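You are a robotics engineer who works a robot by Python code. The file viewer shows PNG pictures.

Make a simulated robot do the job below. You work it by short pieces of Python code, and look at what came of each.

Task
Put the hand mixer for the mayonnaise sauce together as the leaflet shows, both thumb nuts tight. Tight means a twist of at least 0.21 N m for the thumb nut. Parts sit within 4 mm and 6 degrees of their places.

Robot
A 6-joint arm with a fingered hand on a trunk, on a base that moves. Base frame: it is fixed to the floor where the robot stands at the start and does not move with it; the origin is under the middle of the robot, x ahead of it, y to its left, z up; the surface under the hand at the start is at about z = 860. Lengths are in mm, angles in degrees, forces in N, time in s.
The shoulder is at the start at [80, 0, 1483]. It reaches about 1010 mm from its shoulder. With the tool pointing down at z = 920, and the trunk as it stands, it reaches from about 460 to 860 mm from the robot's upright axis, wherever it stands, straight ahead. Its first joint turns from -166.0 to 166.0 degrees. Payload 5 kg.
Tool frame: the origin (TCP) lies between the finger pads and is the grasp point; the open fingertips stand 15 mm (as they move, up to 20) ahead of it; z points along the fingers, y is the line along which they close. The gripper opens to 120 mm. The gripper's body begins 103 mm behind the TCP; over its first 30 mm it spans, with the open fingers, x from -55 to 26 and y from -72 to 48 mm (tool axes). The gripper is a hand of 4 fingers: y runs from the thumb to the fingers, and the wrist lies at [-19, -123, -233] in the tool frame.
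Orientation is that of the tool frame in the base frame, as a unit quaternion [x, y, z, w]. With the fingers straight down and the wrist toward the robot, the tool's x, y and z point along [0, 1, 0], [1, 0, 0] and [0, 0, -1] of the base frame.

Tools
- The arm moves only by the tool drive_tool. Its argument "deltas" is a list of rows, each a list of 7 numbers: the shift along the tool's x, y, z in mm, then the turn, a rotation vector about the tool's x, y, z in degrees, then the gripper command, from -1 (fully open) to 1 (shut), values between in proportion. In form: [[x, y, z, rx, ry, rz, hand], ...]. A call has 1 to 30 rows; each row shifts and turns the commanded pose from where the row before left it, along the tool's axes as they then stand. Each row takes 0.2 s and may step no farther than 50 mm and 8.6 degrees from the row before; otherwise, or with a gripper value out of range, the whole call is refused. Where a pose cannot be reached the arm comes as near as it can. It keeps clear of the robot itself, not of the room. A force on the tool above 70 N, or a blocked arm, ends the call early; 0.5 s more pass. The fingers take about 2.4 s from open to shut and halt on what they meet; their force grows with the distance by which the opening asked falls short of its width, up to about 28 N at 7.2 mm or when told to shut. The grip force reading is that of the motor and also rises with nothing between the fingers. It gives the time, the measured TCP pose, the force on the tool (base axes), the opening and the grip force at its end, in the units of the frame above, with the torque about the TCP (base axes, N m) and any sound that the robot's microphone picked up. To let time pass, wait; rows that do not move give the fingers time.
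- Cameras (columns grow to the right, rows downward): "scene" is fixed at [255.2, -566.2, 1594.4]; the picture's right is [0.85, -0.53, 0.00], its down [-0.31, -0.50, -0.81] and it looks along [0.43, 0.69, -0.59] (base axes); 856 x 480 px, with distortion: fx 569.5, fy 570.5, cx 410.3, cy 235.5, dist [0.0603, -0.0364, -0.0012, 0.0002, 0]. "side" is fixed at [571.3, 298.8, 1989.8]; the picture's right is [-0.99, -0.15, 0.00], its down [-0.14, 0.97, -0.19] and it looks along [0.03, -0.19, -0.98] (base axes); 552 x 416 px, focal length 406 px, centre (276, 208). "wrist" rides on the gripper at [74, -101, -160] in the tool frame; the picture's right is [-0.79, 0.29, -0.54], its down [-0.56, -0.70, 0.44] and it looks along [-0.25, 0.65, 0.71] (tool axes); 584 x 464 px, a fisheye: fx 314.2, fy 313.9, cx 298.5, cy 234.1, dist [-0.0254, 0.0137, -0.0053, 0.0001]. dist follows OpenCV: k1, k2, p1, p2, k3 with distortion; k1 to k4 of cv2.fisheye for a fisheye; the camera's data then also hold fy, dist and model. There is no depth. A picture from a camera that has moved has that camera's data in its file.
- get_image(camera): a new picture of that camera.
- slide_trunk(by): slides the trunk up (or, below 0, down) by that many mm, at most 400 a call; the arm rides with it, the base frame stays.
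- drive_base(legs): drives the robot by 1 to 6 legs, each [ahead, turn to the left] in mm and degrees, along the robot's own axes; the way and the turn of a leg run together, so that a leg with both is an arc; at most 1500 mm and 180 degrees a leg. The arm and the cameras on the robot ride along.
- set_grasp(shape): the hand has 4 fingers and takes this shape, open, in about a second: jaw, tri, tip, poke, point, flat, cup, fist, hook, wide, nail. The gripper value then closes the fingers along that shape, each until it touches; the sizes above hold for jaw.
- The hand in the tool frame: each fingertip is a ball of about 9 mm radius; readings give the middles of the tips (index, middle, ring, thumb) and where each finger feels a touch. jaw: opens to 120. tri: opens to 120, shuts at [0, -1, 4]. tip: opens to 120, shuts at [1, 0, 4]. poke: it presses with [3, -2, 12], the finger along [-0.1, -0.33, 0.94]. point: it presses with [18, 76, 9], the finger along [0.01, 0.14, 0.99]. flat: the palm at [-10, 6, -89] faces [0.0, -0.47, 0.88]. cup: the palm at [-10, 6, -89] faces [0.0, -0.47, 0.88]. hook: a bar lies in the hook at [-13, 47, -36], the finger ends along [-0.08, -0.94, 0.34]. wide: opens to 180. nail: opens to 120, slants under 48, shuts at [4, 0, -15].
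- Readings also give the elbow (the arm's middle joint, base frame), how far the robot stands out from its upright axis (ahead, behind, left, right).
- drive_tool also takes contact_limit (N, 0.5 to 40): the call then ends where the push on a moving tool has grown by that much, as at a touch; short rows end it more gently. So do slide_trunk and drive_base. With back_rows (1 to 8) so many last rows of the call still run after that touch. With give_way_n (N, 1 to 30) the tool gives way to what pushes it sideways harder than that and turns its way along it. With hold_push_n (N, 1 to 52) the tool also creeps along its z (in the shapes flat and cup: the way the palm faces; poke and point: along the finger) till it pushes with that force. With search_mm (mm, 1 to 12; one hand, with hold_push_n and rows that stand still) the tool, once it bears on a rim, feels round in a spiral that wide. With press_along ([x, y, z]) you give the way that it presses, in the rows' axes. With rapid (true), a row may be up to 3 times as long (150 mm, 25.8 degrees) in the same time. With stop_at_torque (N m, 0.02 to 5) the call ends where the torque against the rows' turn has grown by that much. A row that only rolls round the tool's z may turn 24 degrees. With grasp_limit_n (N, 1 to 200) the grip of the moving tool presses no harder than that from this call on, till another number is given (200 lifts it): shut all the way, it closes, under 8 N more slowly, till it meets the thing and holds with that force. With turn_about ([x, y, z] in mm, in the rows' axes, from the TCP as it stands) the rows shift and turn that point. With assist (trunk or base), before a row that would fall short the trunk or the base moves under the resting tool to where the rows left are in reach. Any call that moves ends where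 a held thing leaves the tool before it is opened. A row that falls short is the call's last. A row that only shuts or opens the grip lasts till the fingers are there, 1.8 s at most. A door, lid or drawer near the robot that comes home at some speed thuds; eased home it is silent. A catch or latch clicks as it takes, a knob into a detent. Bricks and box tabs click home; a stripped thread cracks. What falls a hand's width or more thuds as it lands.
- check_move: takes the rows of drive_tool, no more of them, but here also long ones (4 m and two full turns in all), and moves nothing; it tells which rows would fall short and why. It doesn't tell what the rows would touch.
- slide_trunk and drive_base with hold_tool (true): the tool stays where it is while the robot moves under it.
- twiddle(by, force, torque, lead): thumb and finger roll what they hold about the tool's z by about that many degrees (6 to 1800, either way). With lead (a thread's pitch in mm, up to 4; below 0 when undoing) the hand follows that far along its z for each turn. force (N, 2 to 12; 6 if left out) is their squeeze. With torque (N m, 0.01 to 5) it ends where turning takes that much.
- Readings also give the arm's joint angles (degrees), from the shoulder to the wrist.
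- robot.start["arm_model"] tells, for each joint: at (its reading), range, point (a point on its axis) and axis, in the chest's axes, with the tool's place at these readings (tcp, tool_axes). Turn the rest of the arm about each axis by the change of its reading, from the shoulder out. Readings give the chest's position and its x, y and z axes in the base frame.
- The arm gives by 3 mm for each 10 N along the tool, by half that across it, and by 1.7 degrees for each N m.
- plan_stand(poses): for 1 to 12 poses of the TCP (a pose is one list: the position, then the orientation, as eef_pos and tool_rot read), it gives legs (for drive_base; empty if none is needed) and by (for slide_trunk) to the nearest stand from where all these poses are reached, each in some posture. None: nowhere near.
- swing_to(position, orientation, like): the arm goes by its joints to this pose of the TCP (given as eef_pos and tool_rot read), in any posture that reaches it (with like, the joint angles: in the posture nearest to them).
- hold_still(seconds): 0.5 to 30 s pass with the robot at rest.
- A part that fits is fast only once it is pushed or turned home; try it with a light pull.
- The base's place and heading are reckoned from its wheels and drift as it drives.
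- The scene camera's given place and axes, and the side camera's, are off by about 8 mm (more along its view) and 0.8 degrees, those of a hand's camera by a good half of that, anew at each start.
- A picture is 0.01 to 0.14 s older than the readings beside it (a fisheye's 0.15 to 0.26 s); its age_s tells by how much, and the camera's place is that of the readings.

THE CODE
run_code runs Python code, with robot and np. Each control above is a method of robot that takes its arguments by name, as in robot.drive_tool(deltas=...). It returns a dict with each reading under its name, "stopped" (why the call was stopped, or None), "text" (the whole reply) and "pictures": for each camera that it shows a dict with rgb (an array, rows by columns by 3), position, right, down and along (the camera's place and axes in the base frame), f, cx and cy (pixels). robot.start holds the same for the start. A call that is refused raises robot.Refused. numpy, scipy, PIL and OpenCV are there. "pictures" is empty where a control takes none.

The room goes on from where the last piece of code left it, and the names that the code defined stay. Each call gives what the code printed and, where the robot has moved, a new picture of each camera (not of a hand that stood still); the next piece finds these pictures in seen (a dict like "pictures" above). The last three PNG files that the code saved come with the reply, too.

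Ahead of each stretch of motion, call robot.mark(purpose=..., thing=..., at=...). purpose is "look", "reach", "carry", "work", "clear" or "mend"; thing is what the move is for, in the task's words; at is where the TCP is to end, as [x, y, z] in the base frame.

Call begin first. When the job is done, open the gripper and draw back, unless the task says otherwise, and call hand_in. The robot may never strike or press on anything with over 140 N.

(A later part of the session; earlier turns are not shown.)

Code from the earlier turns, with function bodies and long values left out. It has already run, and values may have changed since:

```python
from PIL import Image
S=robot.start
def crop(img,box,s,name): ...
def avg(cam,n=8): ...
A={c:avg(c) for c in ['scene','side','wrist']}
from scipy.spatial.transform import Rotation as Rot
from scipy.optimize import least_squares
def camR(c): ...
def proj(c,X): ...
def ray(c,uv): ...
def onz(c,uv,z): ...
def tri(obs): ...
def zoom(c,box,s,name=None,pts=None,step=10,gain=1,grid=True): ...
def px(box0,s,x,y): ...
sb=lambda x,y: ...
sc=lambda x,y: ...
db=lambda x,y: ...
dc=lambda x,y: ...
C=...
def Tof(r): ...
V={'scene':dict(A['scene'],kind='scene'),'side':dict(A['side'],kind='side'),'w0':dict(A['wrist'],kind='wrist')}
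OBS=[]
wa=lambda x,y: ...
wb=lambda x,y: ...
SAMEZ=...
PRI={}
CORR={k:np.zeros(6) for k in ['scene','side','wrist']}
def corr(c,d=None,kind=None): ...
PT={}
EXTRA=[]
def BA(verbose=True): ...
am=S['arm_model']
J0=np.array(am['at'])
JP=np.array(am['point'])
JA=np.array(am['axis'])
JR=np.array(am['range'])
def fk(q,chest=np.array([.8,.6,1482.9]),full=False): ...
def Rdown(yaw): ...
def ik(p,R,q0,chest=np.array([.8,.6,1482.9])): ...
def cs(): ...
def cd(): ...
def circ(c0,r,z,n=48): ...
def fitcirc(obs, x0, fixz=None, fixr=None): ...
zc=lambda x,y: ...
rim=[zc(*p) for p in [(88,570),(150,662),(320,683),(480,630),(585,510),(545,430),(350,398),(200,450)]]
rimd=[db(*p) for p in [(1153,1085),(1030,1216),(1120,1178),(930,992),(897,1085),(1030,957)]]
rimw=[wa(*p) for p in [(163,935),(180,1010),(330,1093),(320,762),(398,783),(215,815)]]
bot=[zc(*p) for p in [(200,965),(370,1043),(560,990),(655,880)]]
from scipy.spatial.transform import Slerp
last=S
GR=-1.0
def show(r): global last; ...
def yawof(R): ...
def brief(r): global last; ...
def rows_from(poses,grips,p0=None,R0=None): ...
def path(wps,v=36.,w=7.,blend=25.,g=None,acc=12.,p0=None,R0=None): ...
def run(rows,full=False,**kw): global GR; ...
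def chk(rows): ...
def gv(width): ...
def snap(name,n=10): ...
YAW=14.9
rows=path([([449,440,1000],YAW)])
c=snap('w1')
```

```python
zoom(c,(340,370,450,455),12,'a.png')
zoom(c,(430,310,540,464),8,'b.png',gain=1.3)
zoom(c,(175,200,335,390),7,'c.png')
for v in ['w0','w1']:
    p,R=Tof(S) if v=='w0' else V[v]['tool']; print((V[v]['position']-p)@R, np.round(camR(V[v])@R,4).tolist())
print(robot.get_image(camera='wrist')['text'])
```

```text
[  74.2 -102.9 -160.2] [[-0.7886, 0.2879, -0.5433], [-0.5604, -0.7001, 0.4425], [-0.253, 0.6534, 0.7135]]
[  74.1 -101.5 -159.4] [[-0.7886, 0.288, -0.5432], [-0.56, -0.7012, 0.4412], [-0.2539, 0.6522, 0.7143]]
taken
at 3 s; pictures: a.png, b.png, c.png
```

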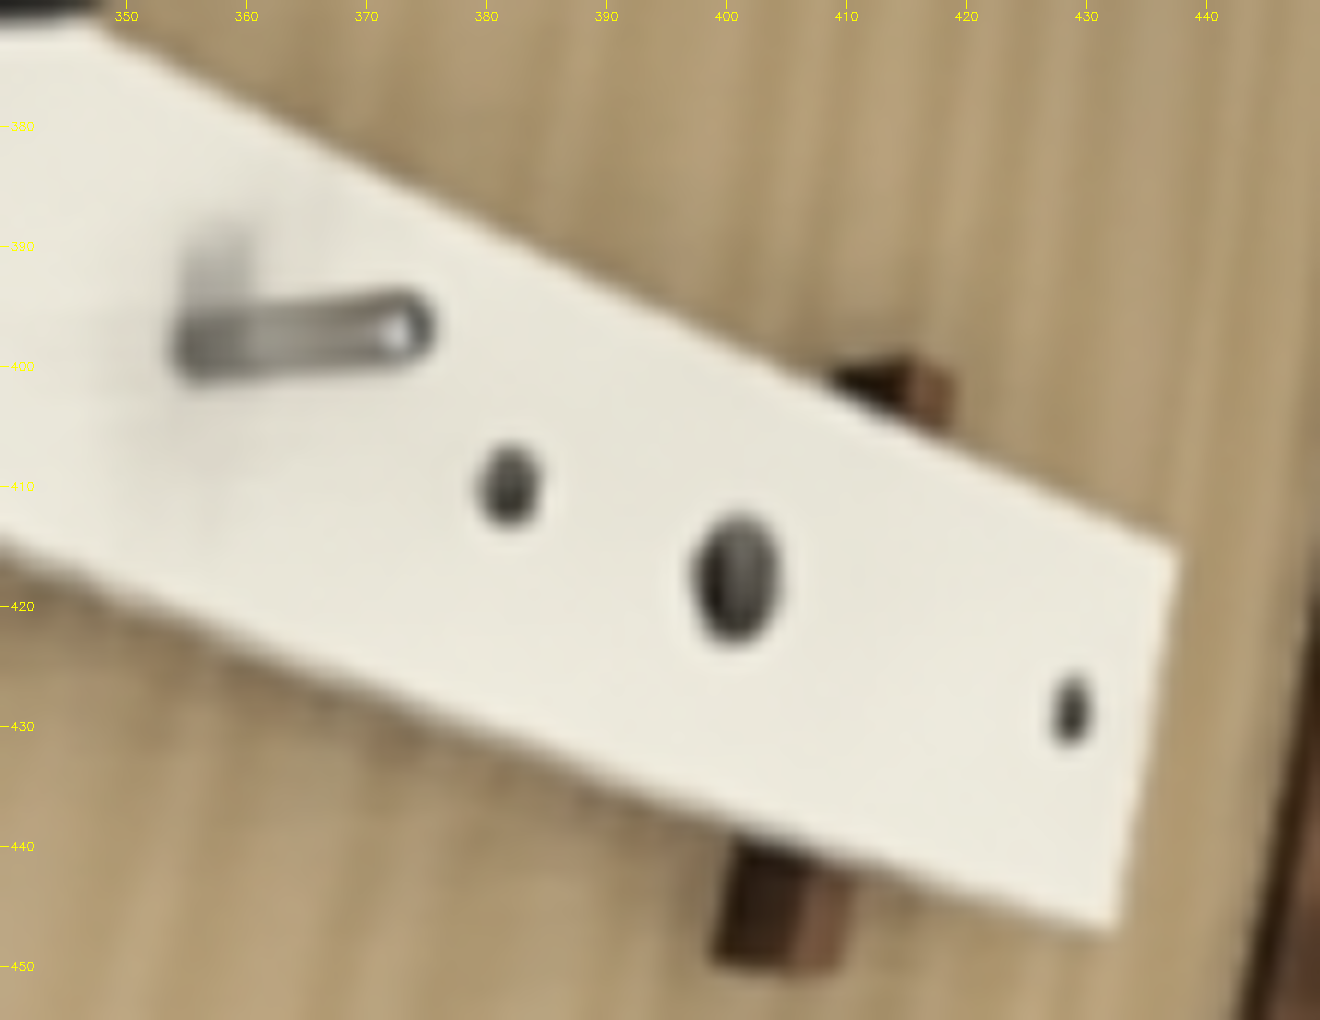

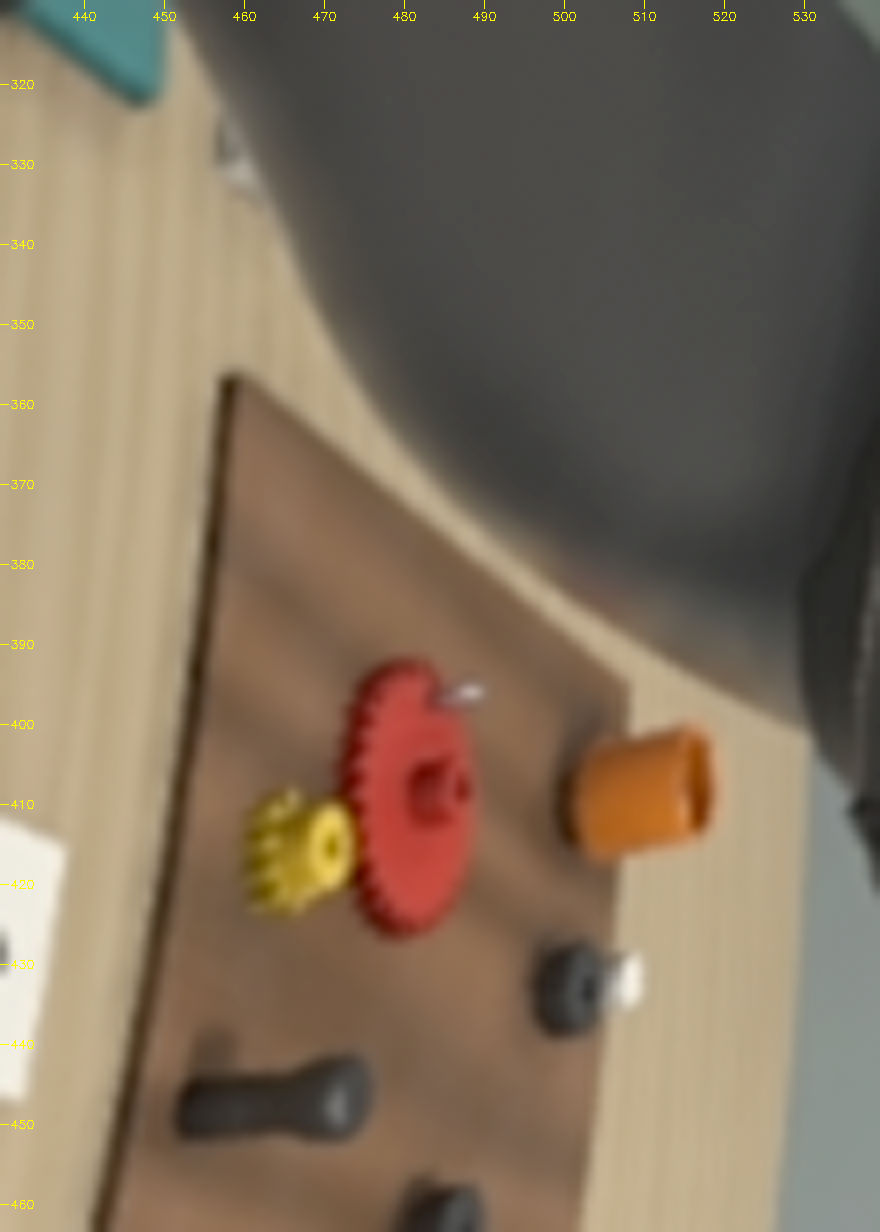

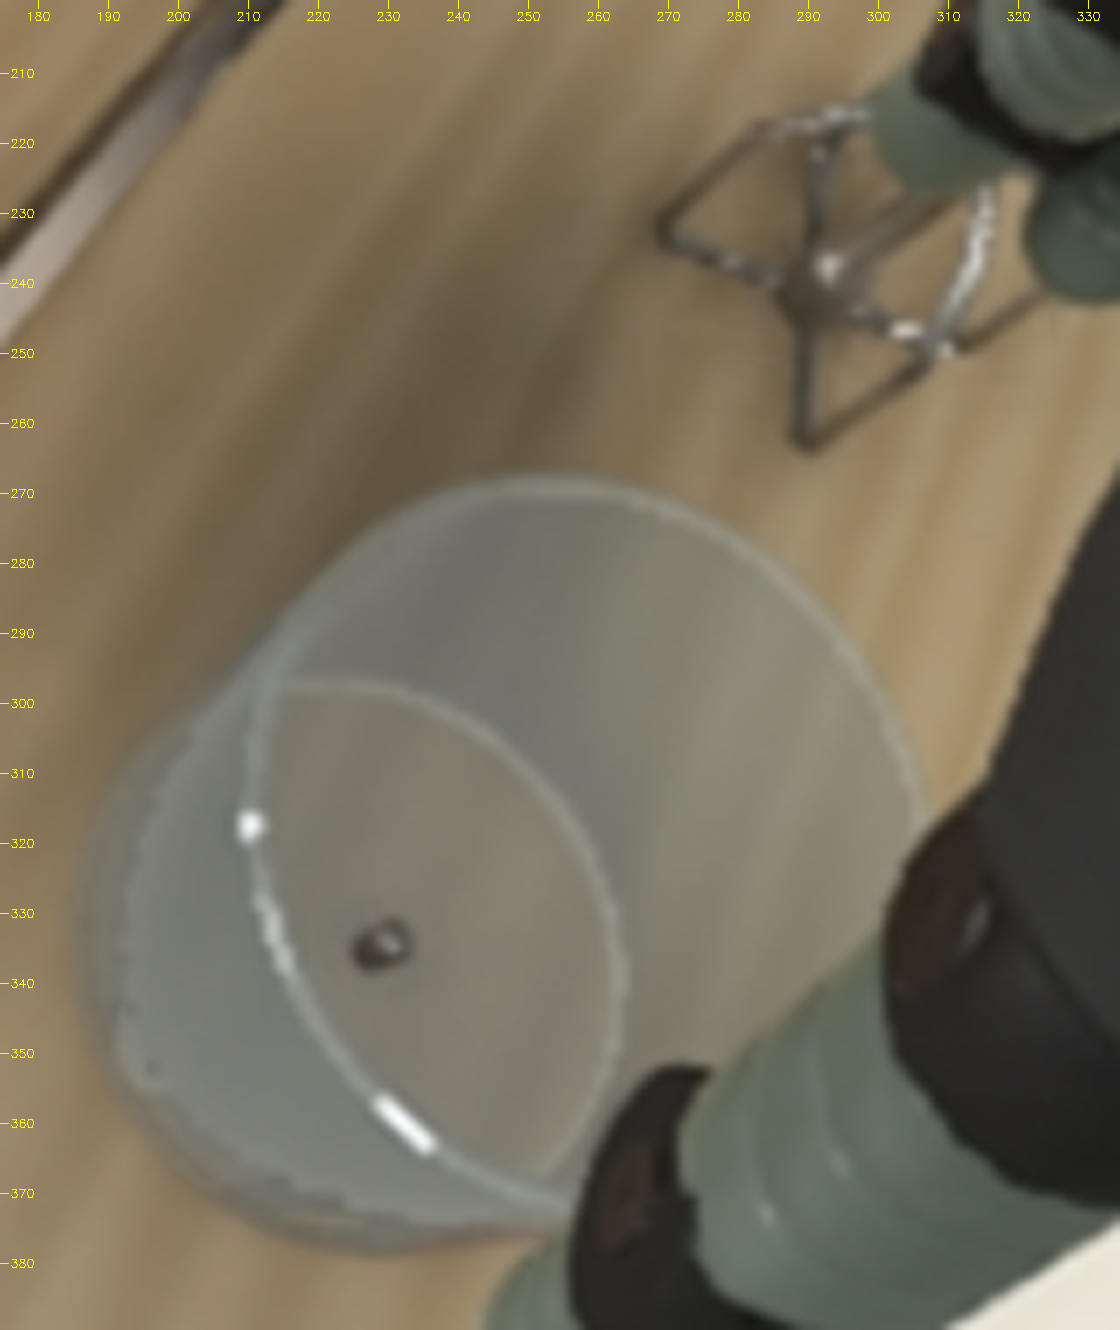

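```python
def add(v,box,s,d,sig=.4):
    for k,xy in d.items():
        OBS[:]=[o for o in OBS if not(o[0]==v and o[1]==k)]
        OBS.append((v,k,px(box,s,*xy[:2]),sig if len(xy)<3 else xy[2]))
add('w1',(340,370),12,dict(hM=(510,486),hB=(737,580),hR=(1072,711),axle=(408,325,.6)),.25)
add('w1',(430,310),8,dict(tFL=(240,373),tFR=(630,682),gear=(459,787),crank=(474,691),pinion=(331,848),cup=(698,782),nutB=(591,988),cap=(630,980),knob=(350,1096,.8),bNR=(158,98,.8)),.45)
add('w1',(175,200),7,dict(bpin=(394,941)),.5)
BA()
c=corr(V['w1']); z7=lambda x,y:px((175,200),7,x,y)
rim1=[z7(*p) for p in [(251,825),(283,960),(405,1125),(540,1198),(265,700),(550,487),(700,520),(830,632),(915,800)]]
print(fitcirc([(cs(),rim),(c,rim1)],[449,438,945,45]))
CAMT=np.array([74,-101.3,-160.]); 
```

```text
scene [-0.48, 4.0, -2.51, 0.55, 0.8, -0.28] sd [4.38, 4.16, 5.67, 0.18, 0.21, 0.2]
side [-5.89, -5.62, -5.99, 0.3, -0.22, 0.01] sd [5.23, 4.53, 4.91, 0.22, 0.27, 0.23]
wrist [-1.22, -1.57, 0.43, -0.01, 0.23, -0.06] sd [2.69, 2.68, 3.51, 0.17, 0.18, 0.2]
axle [489.7 272.3 903.1] [3.  2.5 4. ]
bFL [796.6 406.3 863.6] [3.7 2.9 4.3]
bNL [682.1 375.7 863.3] [3.3 2.8 4.3]
bNR [747.6 126.7 863.5] [3.5 3.1 4.3]
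bpin [451.6 437.1 866.7] [3.1 2.6 4.3]
cap [ 656.4 -202.9  874.3] [3.7 3.8 4.3]
crank [672.4 -44.1 882.4] [3.4 3.3 4.2]
cup [ 698.8 -162.4  903.4] [3.6 3.7 4.2]
gear [646.9 -49.3 880. ] [3.4 3.3 4.2]
hB [509.6 185.9 874.5] [3.  2.6 4. ]
hL [475.  333.3 874.5] [3.1 2.6 4. ]
hM [500.4 225.1 874.5] [3.  2.6 4. ]
hR [525.7 117.  874.5] [3.1 2.8 4. ]
knob [536.6   9.9 901.2] [3.2 3.  4.1]
nutA [ 547.3 -119.1  876.5] [3.4 3.4 4.2]
nutB [ 638.4 -166.2  876.5] [3.6 3.6 4.2]
pinion [603.5   6.8 878.5] [3.3 3.1 4.1]
postL [741.8 372.  979.2] [3.4 2.8 4.1]
postR [798.1 159.  979.2] [3.5 3.1 4.1]
ring [773.4 266.1 875.3] [3.5 3.  4.4]
tFL [709.8  64.2 859. ] [3.4 3.1 4.2]
tFR [ 762.4 -200.3  859. ] [3.9 3.9 4.3]
tNL [494.3  20.4 858.9] [3.2 3.1 4.2]
tNR [ 547.  -242.9  859.1] [3.6 3.8 4.3]
whisk [607.9 454.1 962.8] [3.2 2.7 4. ]
scene rms 0.15 []
side rms 0.34 []
w0 rms 0.22 []
w1 rms 0.14 []
(array([451.6, 436.5, 936.6,  44.9]), array([ 0.2,  2. ,  2.3, -0.5, -1.1,  1.2,  2.7, -0.5, -0.6, -0.9, -1.2, -1.2, -0.4, -0.5,  0.1, -0.8, -1. ]))
at 3 s; pictures: none, as the robot has not moved
```

```python
rows=path([([451.5,437.8,914],YAW,gv(112))],v=25,acc=10)
run(rows)
run([[0,0,0,0,0,0,gv(70)]],full=True,grasp_limit_n=12)
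c=snap('w2'); zoom(c,(170,170,420,440),5,'a.png',pts=proj(c,[PT['bpin']]))
print((V['w2']['position']-Tof(last)[0])@Tof(last)[1])
```

```text
t 5.0 pos [451.8 439.6 914. ] yaw 15.2 tilt [-0.2  0.3] F [-0.7, -0.2, 0.3] T [-0.01, 0.0, 0.02] w 109.7 gf 0.1 stop None
clock: 6.7
eef_pos: [453.9, 439.8, 914.9]
tool_rot: [0.608, 0.794, 0.003, -0.002]
contact_force: [-0.3, 0.0, 1.0]
mean force: [-0.16, 0.01, 0.33]
ft_torque: [0.02, -0.11, 0.02]
gripper_width: 87.3
grip_force: 12.0
shape: tri
fingertips: [[11.6, 44.9, 5.1], [-11.5, 46.3, 5.9], [-33.7, -8.2, -72.4], [0.2, -57.0, 4.3]]
touch: [[10.2, 39.2, 4.5], [-10.3, 40.2, 5.7], -, [0.3, -46.9, -31.8]]
joint angles: [-56.2, 12.8, 0.0, 92.5, -23.8, -76.7, 40.7]
elbow: [148.7, 105.2, 1093.9]
joints allow a turn about the tool's z of: [110.0, -160.0]
trunk travel left (down, up): [-762.0, 78.0]
robot x, y, heading: [0.1, 0.4, 0.1]
stands out: [541.0, 296.0, 496.0, 338.0]
chest position: [0.7, 0.4, 1482.9]
chest axes: [[1.0, 0.0, 0.0], [0.0, 1.0, -0.0001], [0.0, 0.0001, 1.0]]
  yaw 15.11 z-axis [0.0, 0.007, -1.0]
[  74.5 -102.3 -158.6]
at 7 s; pictures: scene, wrist, side, a.png
```

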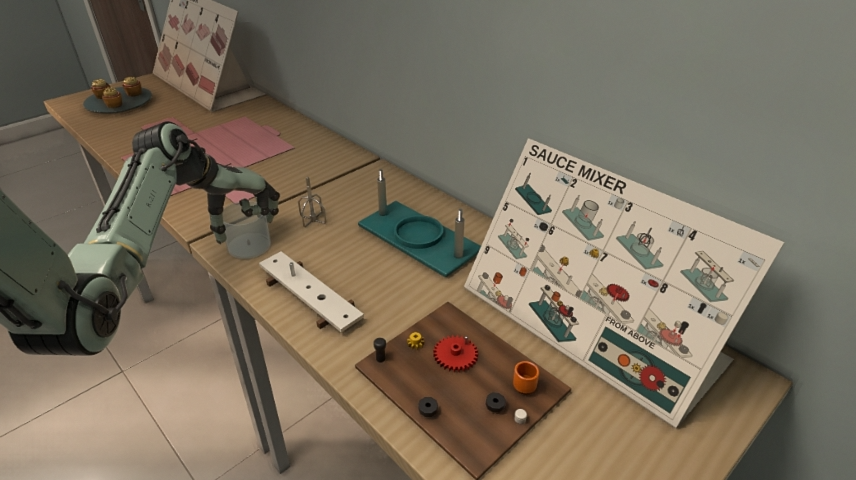

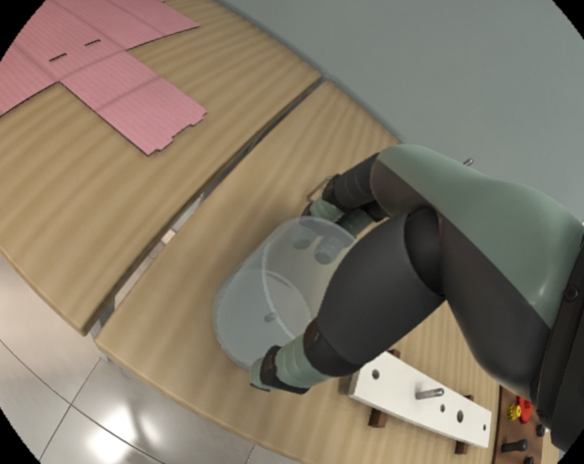

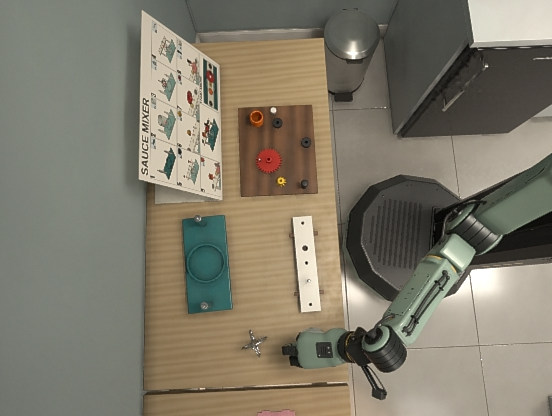

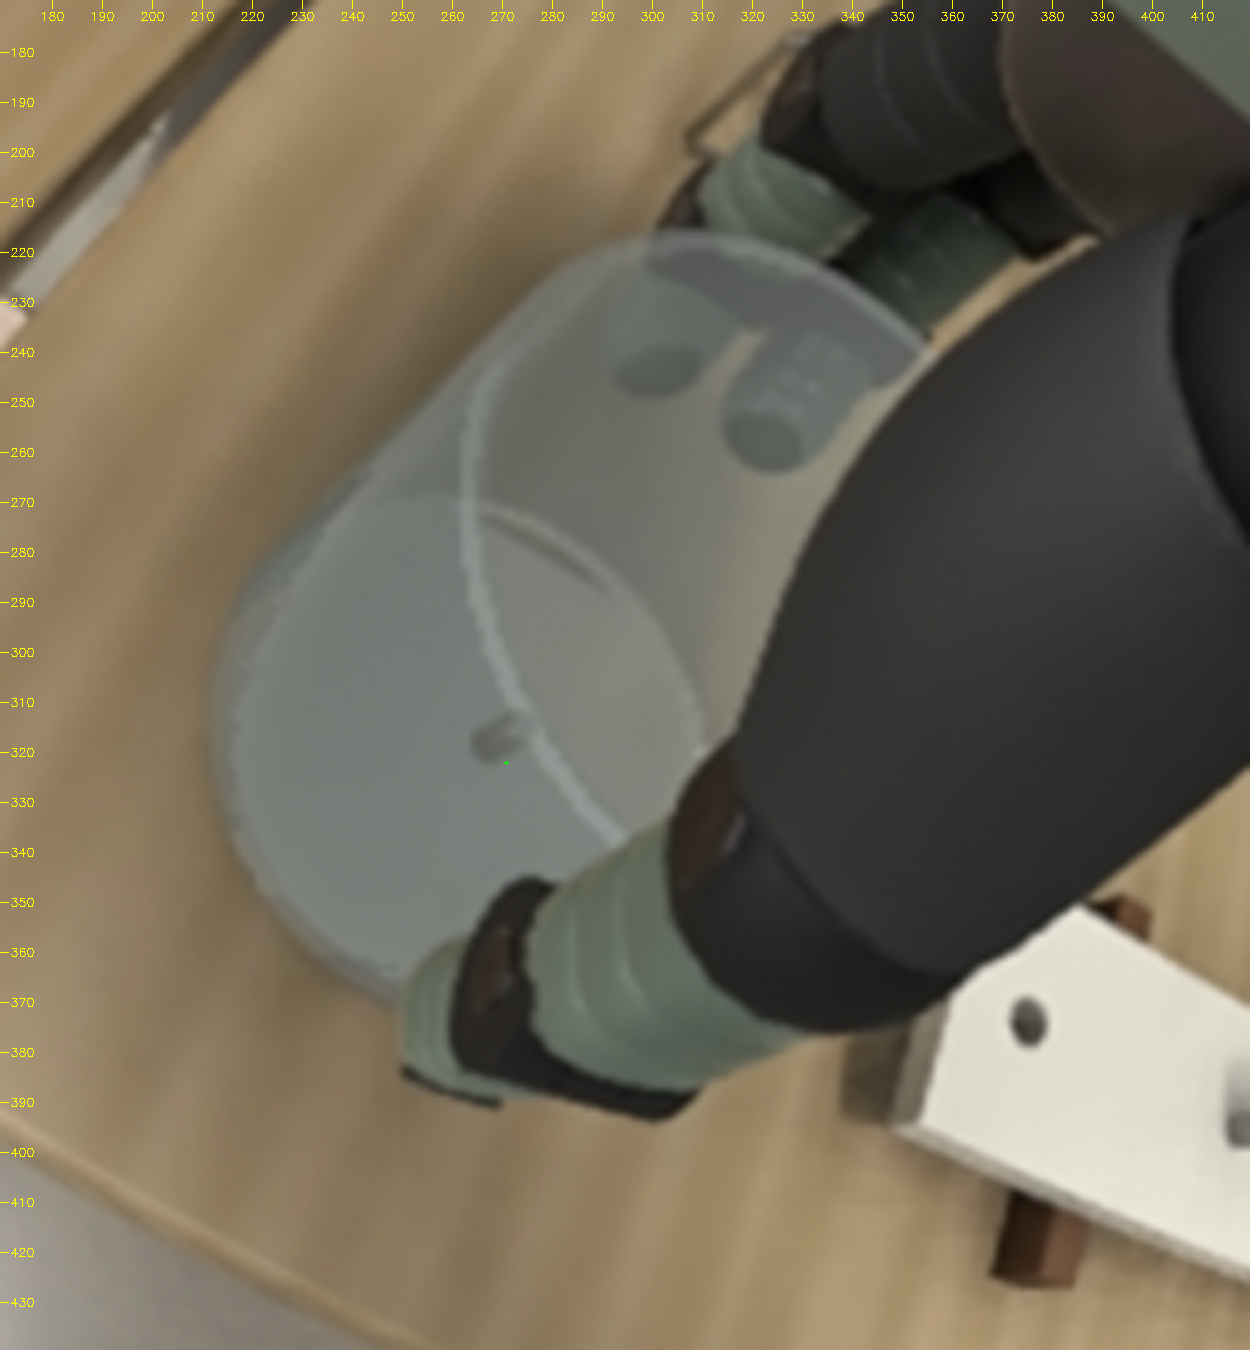

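```python
def fix(cam,n=4):
    d=avg(cam,n); d['kind']=cam; return corr(d)
s2=fix('scene')
a=zoom(s2,(195,175,295,270),8,gain=1.3); b=zoom(cs(),(195,175,295,270),8,gain=1.3); Image.fromarray(np.hstack([a,b])).save('a.png')
zoom(c,(335,340,505,455),8,'b.png')
zoom(c,(420,130,540,220),8,'c.png')
```

```text
at 7 s; pictures: a.png, b.png, c.png
```

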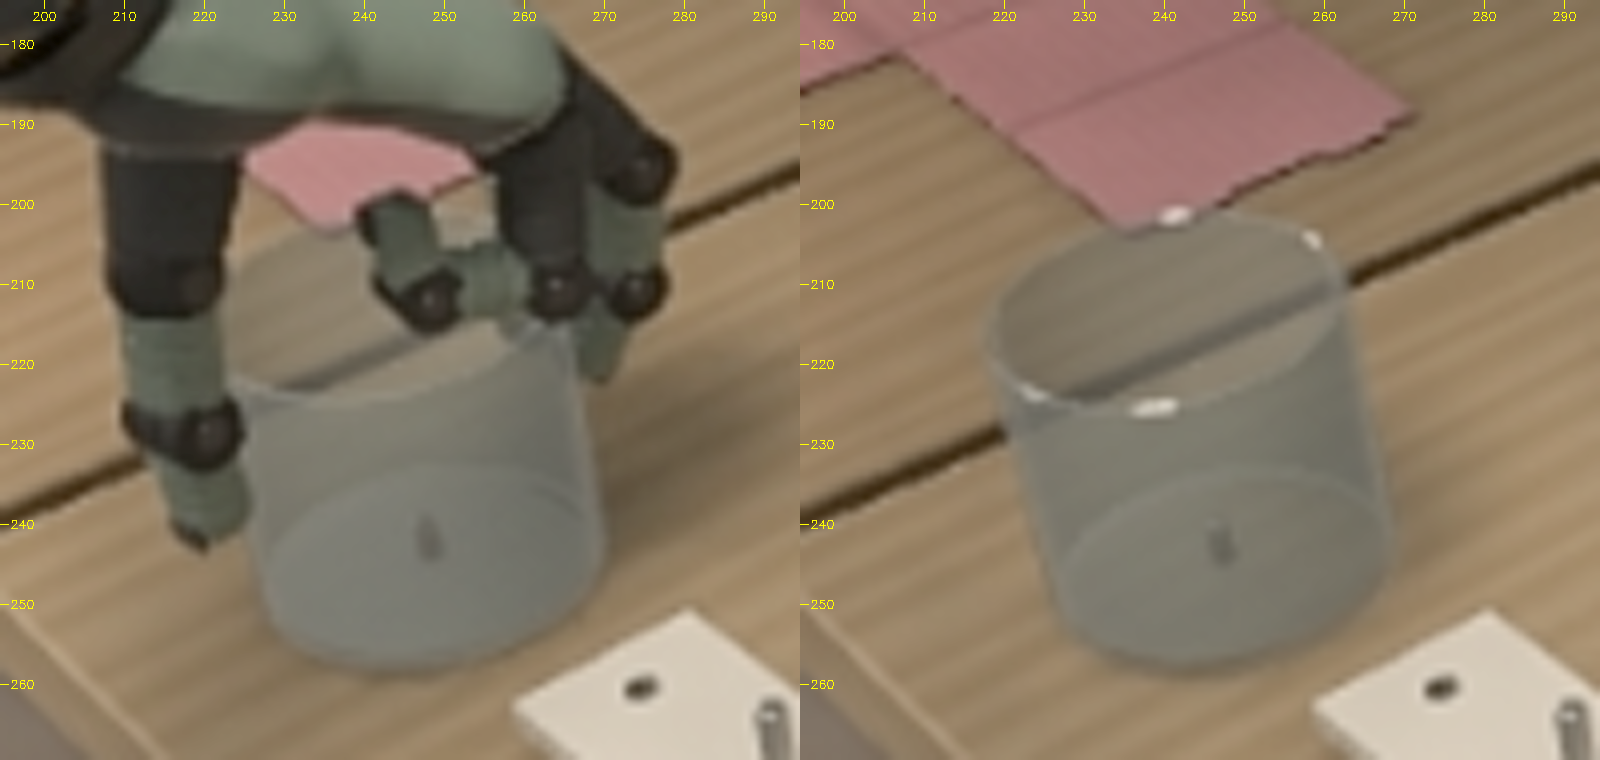

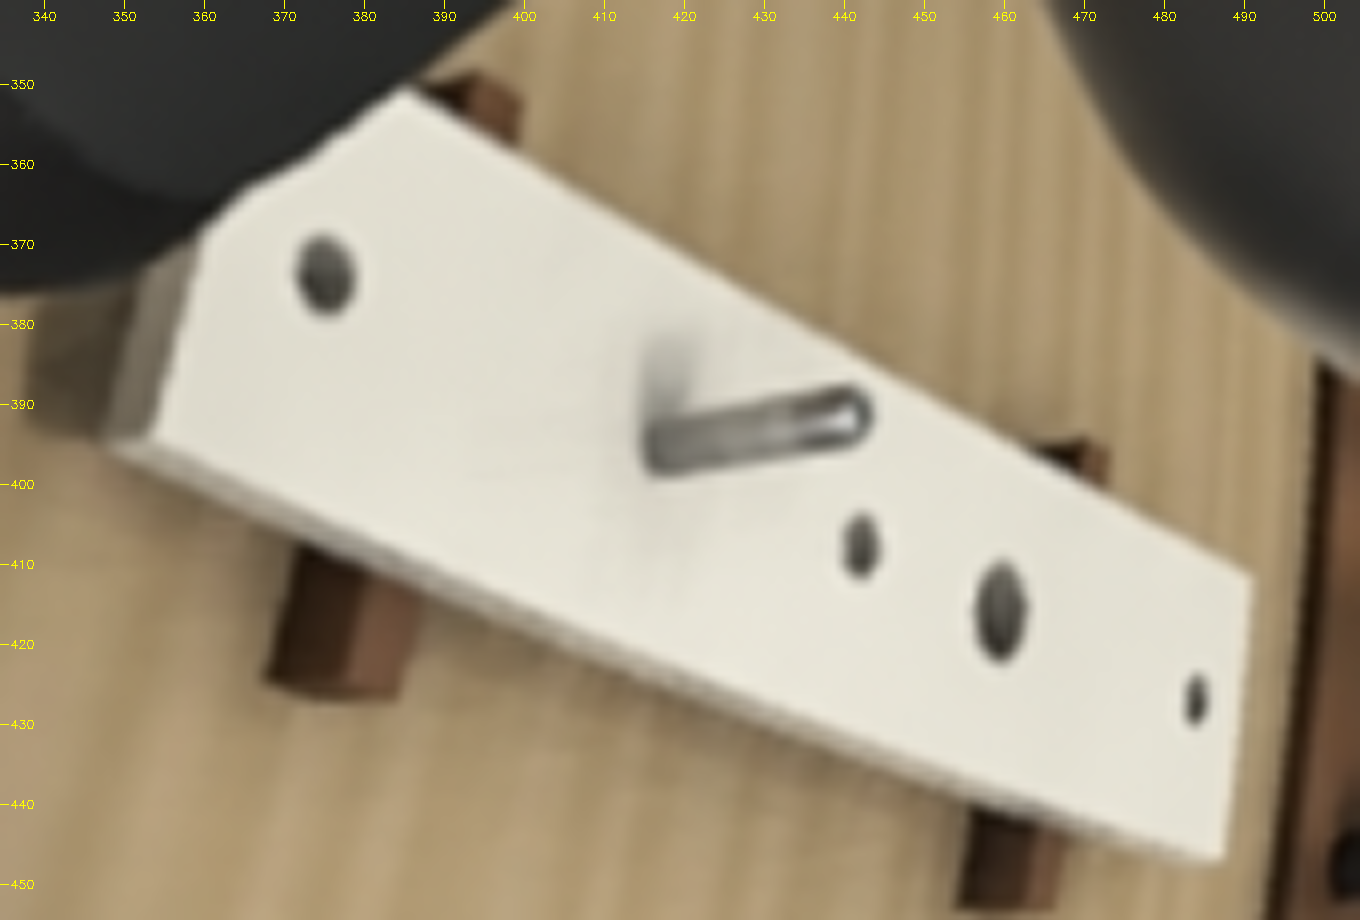

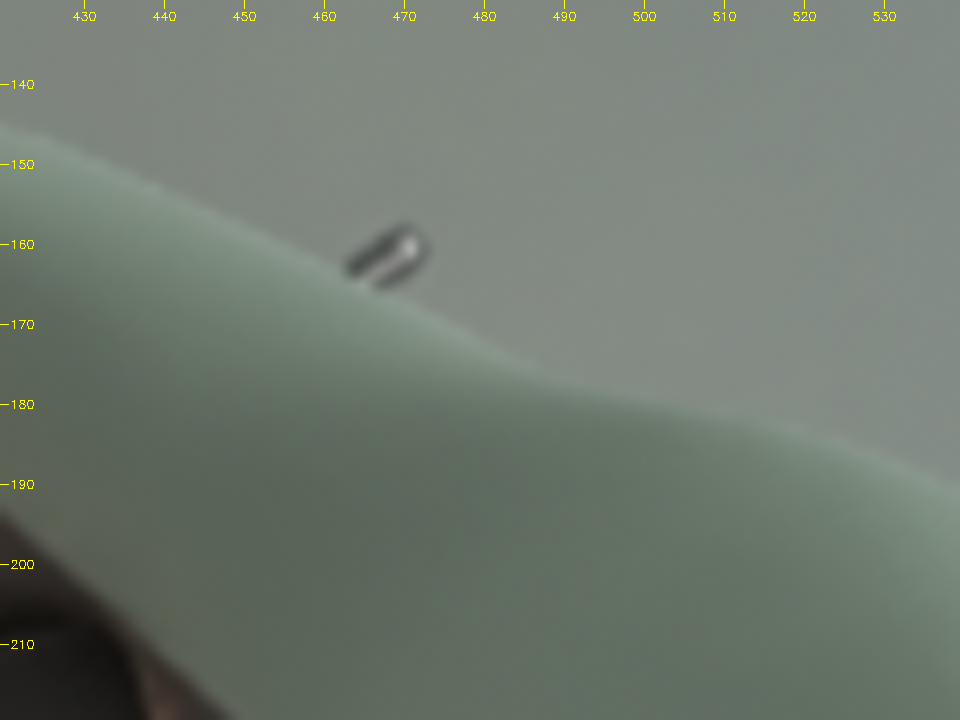

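```python
add('w2',(335,340),8,dict(hL=(326,276),hM=(861,546),hB=(1001,611),hR=(1196,699),axle=(850,414,.7)),.25)
add('w2',(420,130),8,dict(postL=(409,246)),.7)
BA()
c=corr(V['w2']); z5=lambda x,y:px((170,170),5,x,y)
rim2=[z5(*p) for p in [(467,480),(472,580),(497,670),(540,750),(610,830),(485,390),(700,243),(800,268),(900,330)]]
rim2s=[px((195,175),8,*p) for p in [(240,382),(320,400),(420,390),(500,355),(260,252)]]
def fitbeaker(obs,pins,x0,r=44.,h=70.):
    def f(x):
        n=np.array([x[3],x[4],1.]); n/=np.linalg.norm(n); o=x[:3]; res=[]
        for cc,uv in obs:
            d=ray(cc,uv); t=((o-cc['position'])@n)/(d@n); res.append(np.linalg.norm(cc['position']+d*t[:,None]-o,axis=1)-r)
        for cc,uv in pins: res.append((proj(cc,o-n*h)[0]-uv))
        return np.concatenate(res)
    so=least_squares(f,x0); return so.x,so.fun
c1=corr(V['w1']); x,e=fitcirc([(c1,rim1)],[451,437,937,44]); print(x,e); 
x,e=fitcirc([(c1,rim1)],[451,437,937,44],fixr=43.5); print(x,e, x[2]-PT['bpin'][2]); hh=x[2]-PT['bpin'][2]
x,e=fitbeaker([(c,rim2),(corr(dict(s2,**{k:V['scene'][k] for k in ['position','right','down','along']})),rim2s)],[(c,z5(512,731)),(cs(),px((195,175),8,427,522))],[455,438,938,0,0],43.5,hh)
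print(x[:3],np.degrees(x[3:]),e)
def tool(v):
    c=V[v] if isinstance(v,str) else v
    R=camR(c).T@RCT; return np.array(c['position'])-R@CAMT,R
RCT=camR(V['w0'])@Tof(S)[1]
pT,RT=tool('w2'); print(pT,'rim in tool',(x[:3]-pT)@RT)
```

```text
scene [-2.94, 2.15, 1.58, 0.43, 0.81, -0.22] sd [4.39, 3.92, 5.26, 0.18, 0.21, 0.19]
side [-5.84, -2.94, -4.88, 0.26, -0.26, 0.05] sd [5.21, 4.23, 4.63, 0.21, 0.27, 0.23]
wrist [-0.24, -0.42, -0.68, -0.15, 0.12, -0.13] sd [2.57, 2.56, 3.42, 0.15, 0.17, 0.18]
axle [489.  273.9 907.6] [2.9 2.5 3.6]
bFL [794.1 407.2 869.1] [3.3 2.9 3.9]
bNL [680.3 376.8 868.8] [3.1 2.7 3.9]
bNR [745.5 129.2 869. ] [3.2 3.  3.8]
bpin [451.  437.2 872.1] [3.  2.4 3.8]
cap [ 655.2 -198.5  878.7] [3.5 3.5 3.9]
crank [671.  -40.6 887. ] [3.3 3.1 3.8]
cup [ 697.3 -158.3  907.8] [3.5 3.4 3.8]
gear [645.7 -45.8 884.5] [3.2 3.1 3.8]
hB [509.  188.  879.1] [2.9 2.5 3.6]
hL [474.7 334.7 879.1] [2.9 2.4 3.6]
hM [499.8 227.  879.1] [2.9 2.5 3.6]
hR [524.9 119.6 879.1] [3.  2.7 3.6]
knob [535.9  13.  905.4] [3.1 2.9 3.7]
nutA [ 546.6 -115.3  880.9] [3.3 3.2 3.8]
nutB [ 637.3 -162.   880.9] [3.4 3.4 3.8]
pinion [602.4  10.  883. ] [3.1 2.9 3.7]
postL [740.  374.  983.6] [3.1 2.7 3.7]
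postR [795.8 161.5 983.6] [3.2 3.  3.7]
ring [771.2 268.  880.5] [3.3 2.9 4. ]
tFL [708.1  67.  863.9] [3.2 3.  3.8]
tFR [ 760.6 -195.9  863.8] [3.7 3.6 3.8]
tNL [493.9  23.4 863.6] [3.1 2.9 3.8]
tNR [ 546.3 -238.6  863.9] [3.5 3.5 3.8]
whisk [606.2 454.5 967.6] [3.  2.6 3.7]
scene rms 0.16 []
side rms 0.34 []
w0 rms 0.22 []
w1 rms 0.19 []
w2 rms 0.30 []
[ 331.   484.4 1160.5    0.1] [ 0. -0. -0.  0.  0. -0.  0. -0. -0.]
[449.9 436.5 941.   44. ] [ 0.  -0.1 -0.   0.1  0.  -0.3  0.5 -0.2 -0. ] 68.88980516111042
[455.1 439.  941.6] [ 0.1 -0.2] [-0.   0.   0.1 -0.2 -0.8  0.1  0.7  0.9  1.4  0.9  0.3  0.2 -0.6 -0.9  1.3 -1.4  0.5 -0.6]
[453.  440.1 913.7] rim in tool [ -1.4   1.8 -27.9]
at 7 s; pictures: none, as the robot has not moved
```

```python
robot.mark(purpose='carry',thing='beaker',at=[769,269,924])
p0=Tof(last)[0]
rows=path([([p0[0],p0[1],985],YAW),([610,310,1005],YAW),([769,269,995],YAW),([769,269,958],YAW)],blend=35); chk(rows); run(rows,full=True)
c=snap('w3'); zoom(c,(130,130,500,464),4,'a.png',pts=proj(c,list(PT.values())),step=20)
s2=fix('scene'); zoom(s2,(340,140,500,290),8,'b.png',gain=1.2)
print((V['w3']['position']-Tof(last)[0])@Tof(last)[1])
```

```text
every row is in reach
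fingertips at the last pose, as now bent (base frame): [[808.0, 291.0, 951.0], [816.0, 270.0, 951.0], [768.0, 236.0, 1028.0], [712.0, 255.0, 952.0]]
clock: 9.4
eef_pos: [640.2, 302.6, 1003.4]
tool_rot: [0.61, 0.792, -0.003, 0.001]
contact_force: [0.1, -0.1, 0.3]
ft_torque: [-0.01, -0.06, -0.01]
gripper_width: 73.5
grip_force: 0.1
shape: tri
fingertips: [[10.8, 43.4, 5.8], [-11.8, 44.2, 5.8], [-32.9, -7.9, -66.6], [-0.8, -50.3, 4.6]]
joint angles: [-29.6, 22.6, 0.0, 93.3, -9.1, -80.3, 13.4]
elbow: [248.4, 94.2, 1121.6]
joints allow a turn about the tool's z of: [110.0, -120.0]
trunk travel left (down, up): [-762.0, 78.0]
robot x, y, heading: [0.1, 0.4, 0.1]
stands out: [725.0, 296.0, 363.0, 338.0]
chest position: [-4.2, 0.6, 1482.4]
chest axes: [[1.0, -0.0001, 0.0025], [0.0001, 1.0, -0.0004], [-0.0025, 0.0004, 1.0]]
stopped in row 12: the held thing left the tool; the commanded pose is now the measured one
  yaw 14.79 z-axis [-0.002, -0.006, -1.0]
[  74.4 -101.9 -158.5]
at 10 s; pictures: scene, wrist, side, a.png, b.png
```

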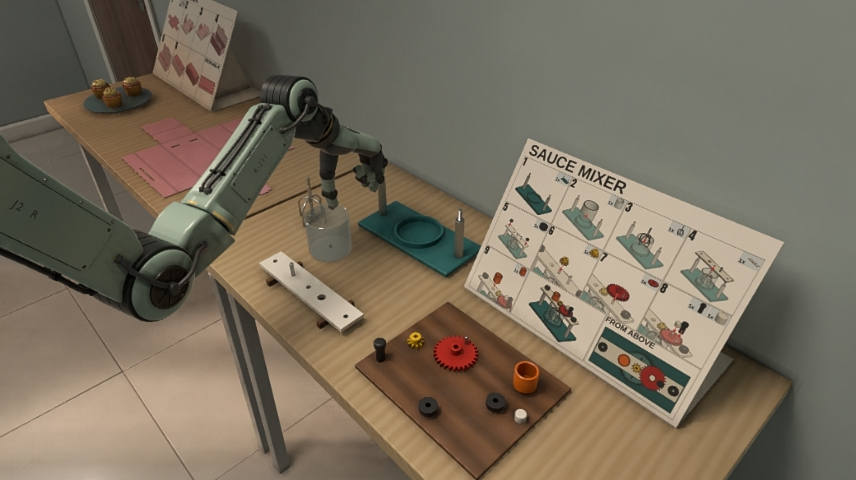

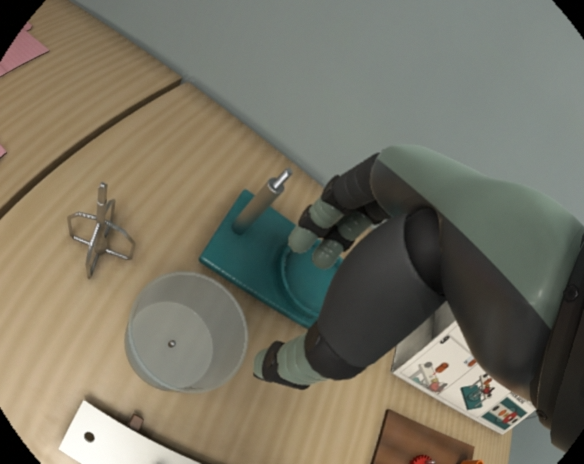

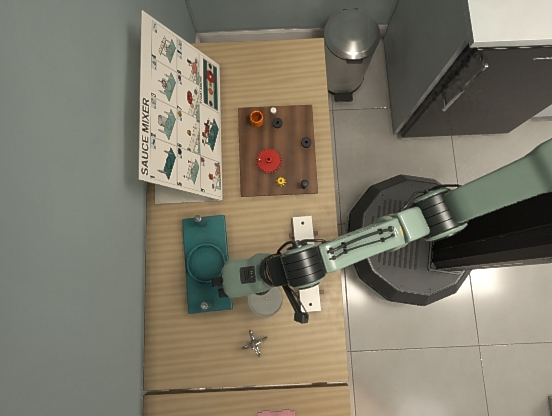

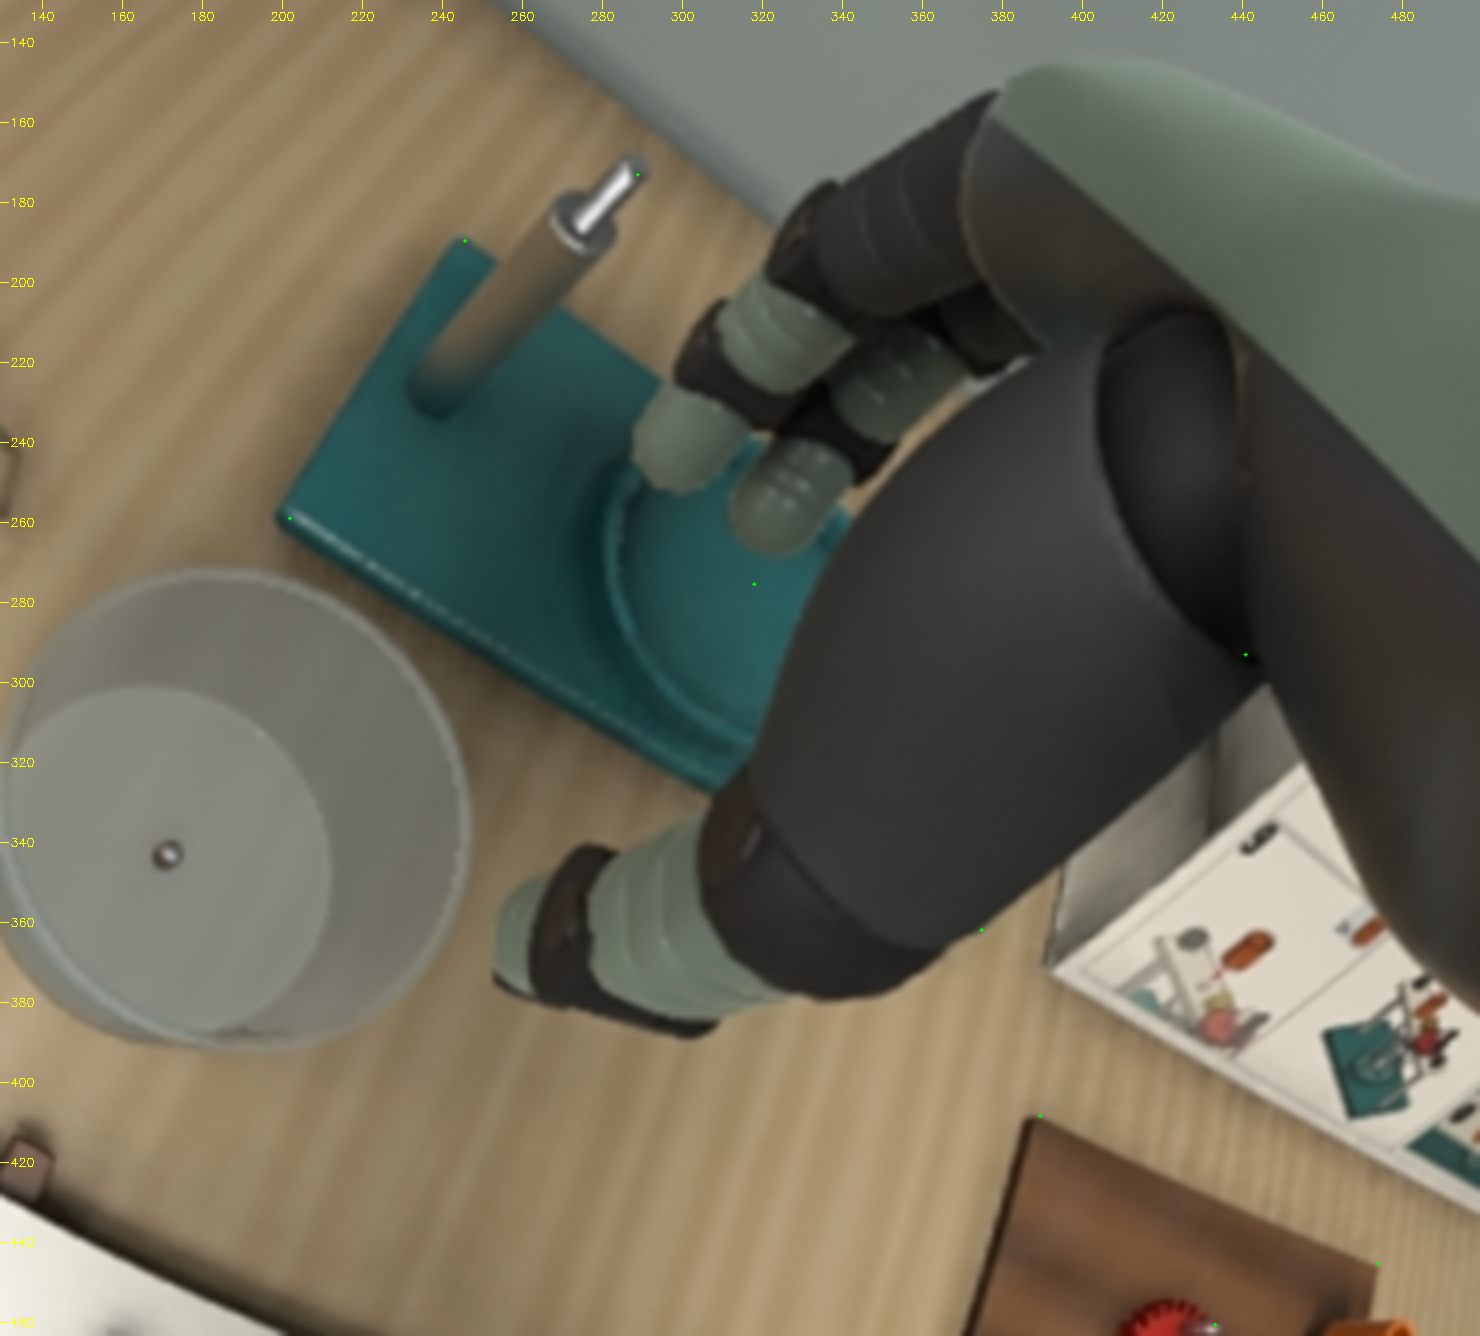

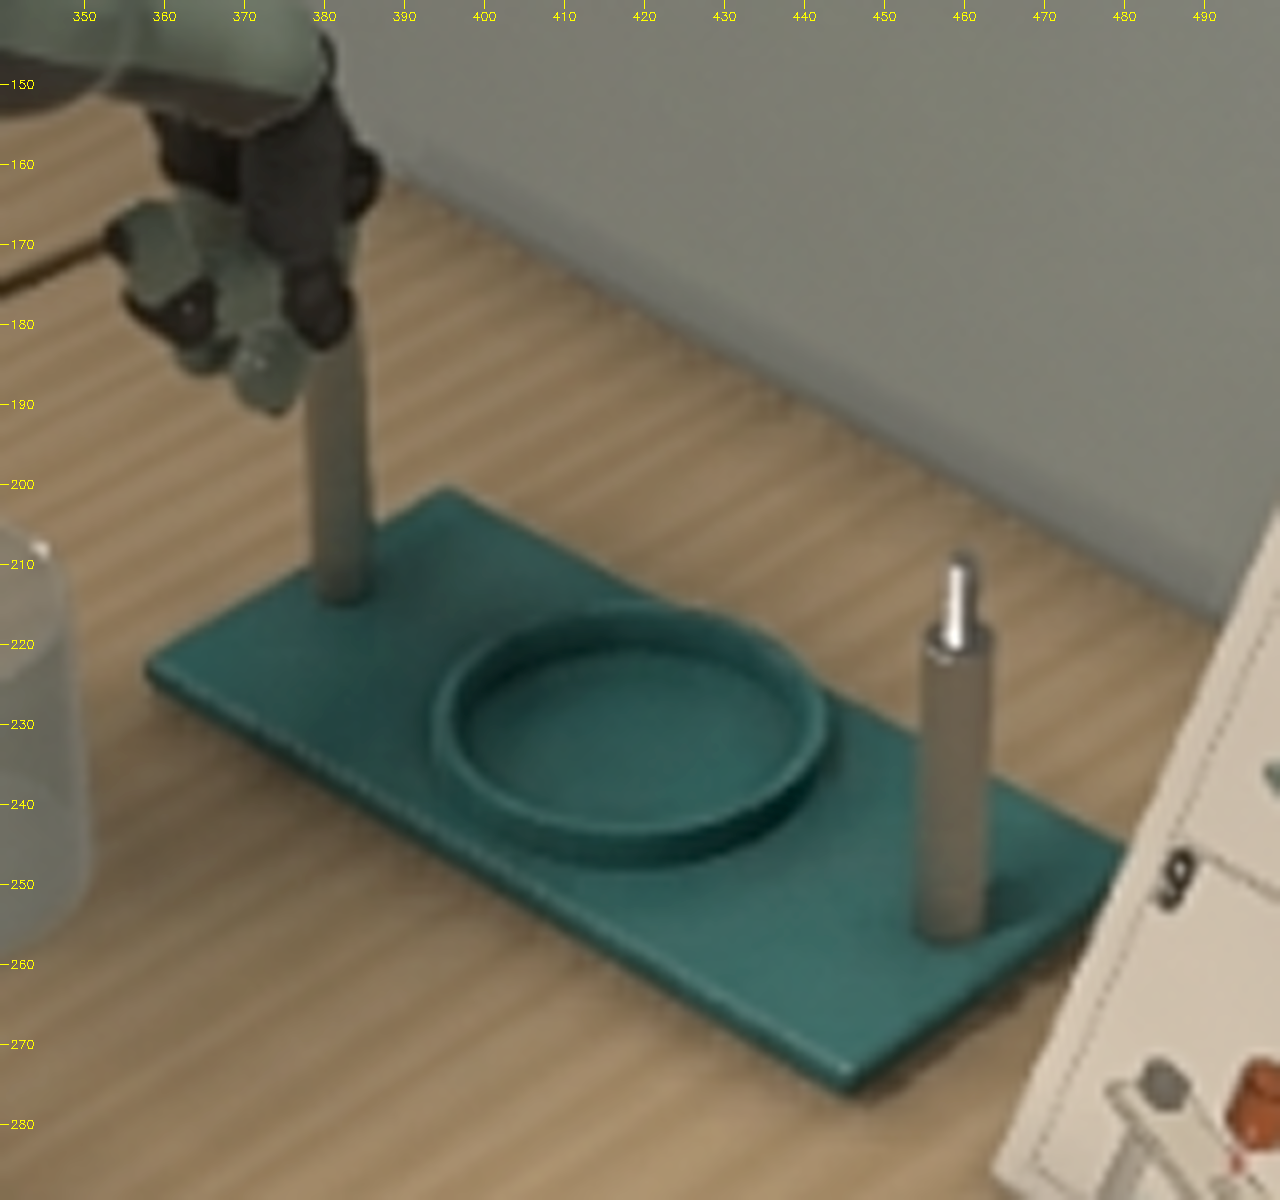

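```python
def ballpts(c,X,r,n=24):
    d=X-c['position']; d=d/np.linalg.norm(d); u=np.cross(d,[0,0,1.]); u/=np.linalg.norm(u); v=np.cross(d,u); a=np.linspace(0,2*np.pi,n,endpoint=False)
    return proj(c,X+r*(np.cos(a)[:,None]*u+np.sin(a)[:,None]*v))
def tipsov(v):
    c=corr(V[v]); p,R=tool(v); T_=V[v]['tips'] if 'tips' in V[v] else np.array(S['fingertips'])
    return np.vstack([ballpts(c,p+R@t,9) for t in T_])
ims=[zoom(corr(V[v]),(280,200,360,280),8,pts=tipsov(v),gain=1.5) for v in ['w0','w3']]
ims2=[zoom(corr(V[v]),(235,345,315,425),8,pts=tipsov(v),gain=1.5) for v in ['w0','w3']]
Image.fromarray(np.vstack([np.hstack(ims),np.hstack(ims2)])).save('a.png')
zoom(corr(V['w3']),(50,160,310,464),4.5,'b.png',step=20)
df=np.abs(s2['rgb'].astype(int)-A['scene']['rgb']).max(2); Image.fromarray(np.clip(df*5,0,255).astype(np.uint8)[150:480,200:600]).resize((1200,990)).save('c.png')
```

```text
at 10 s; pictures: a.png, b.png, c.png
```

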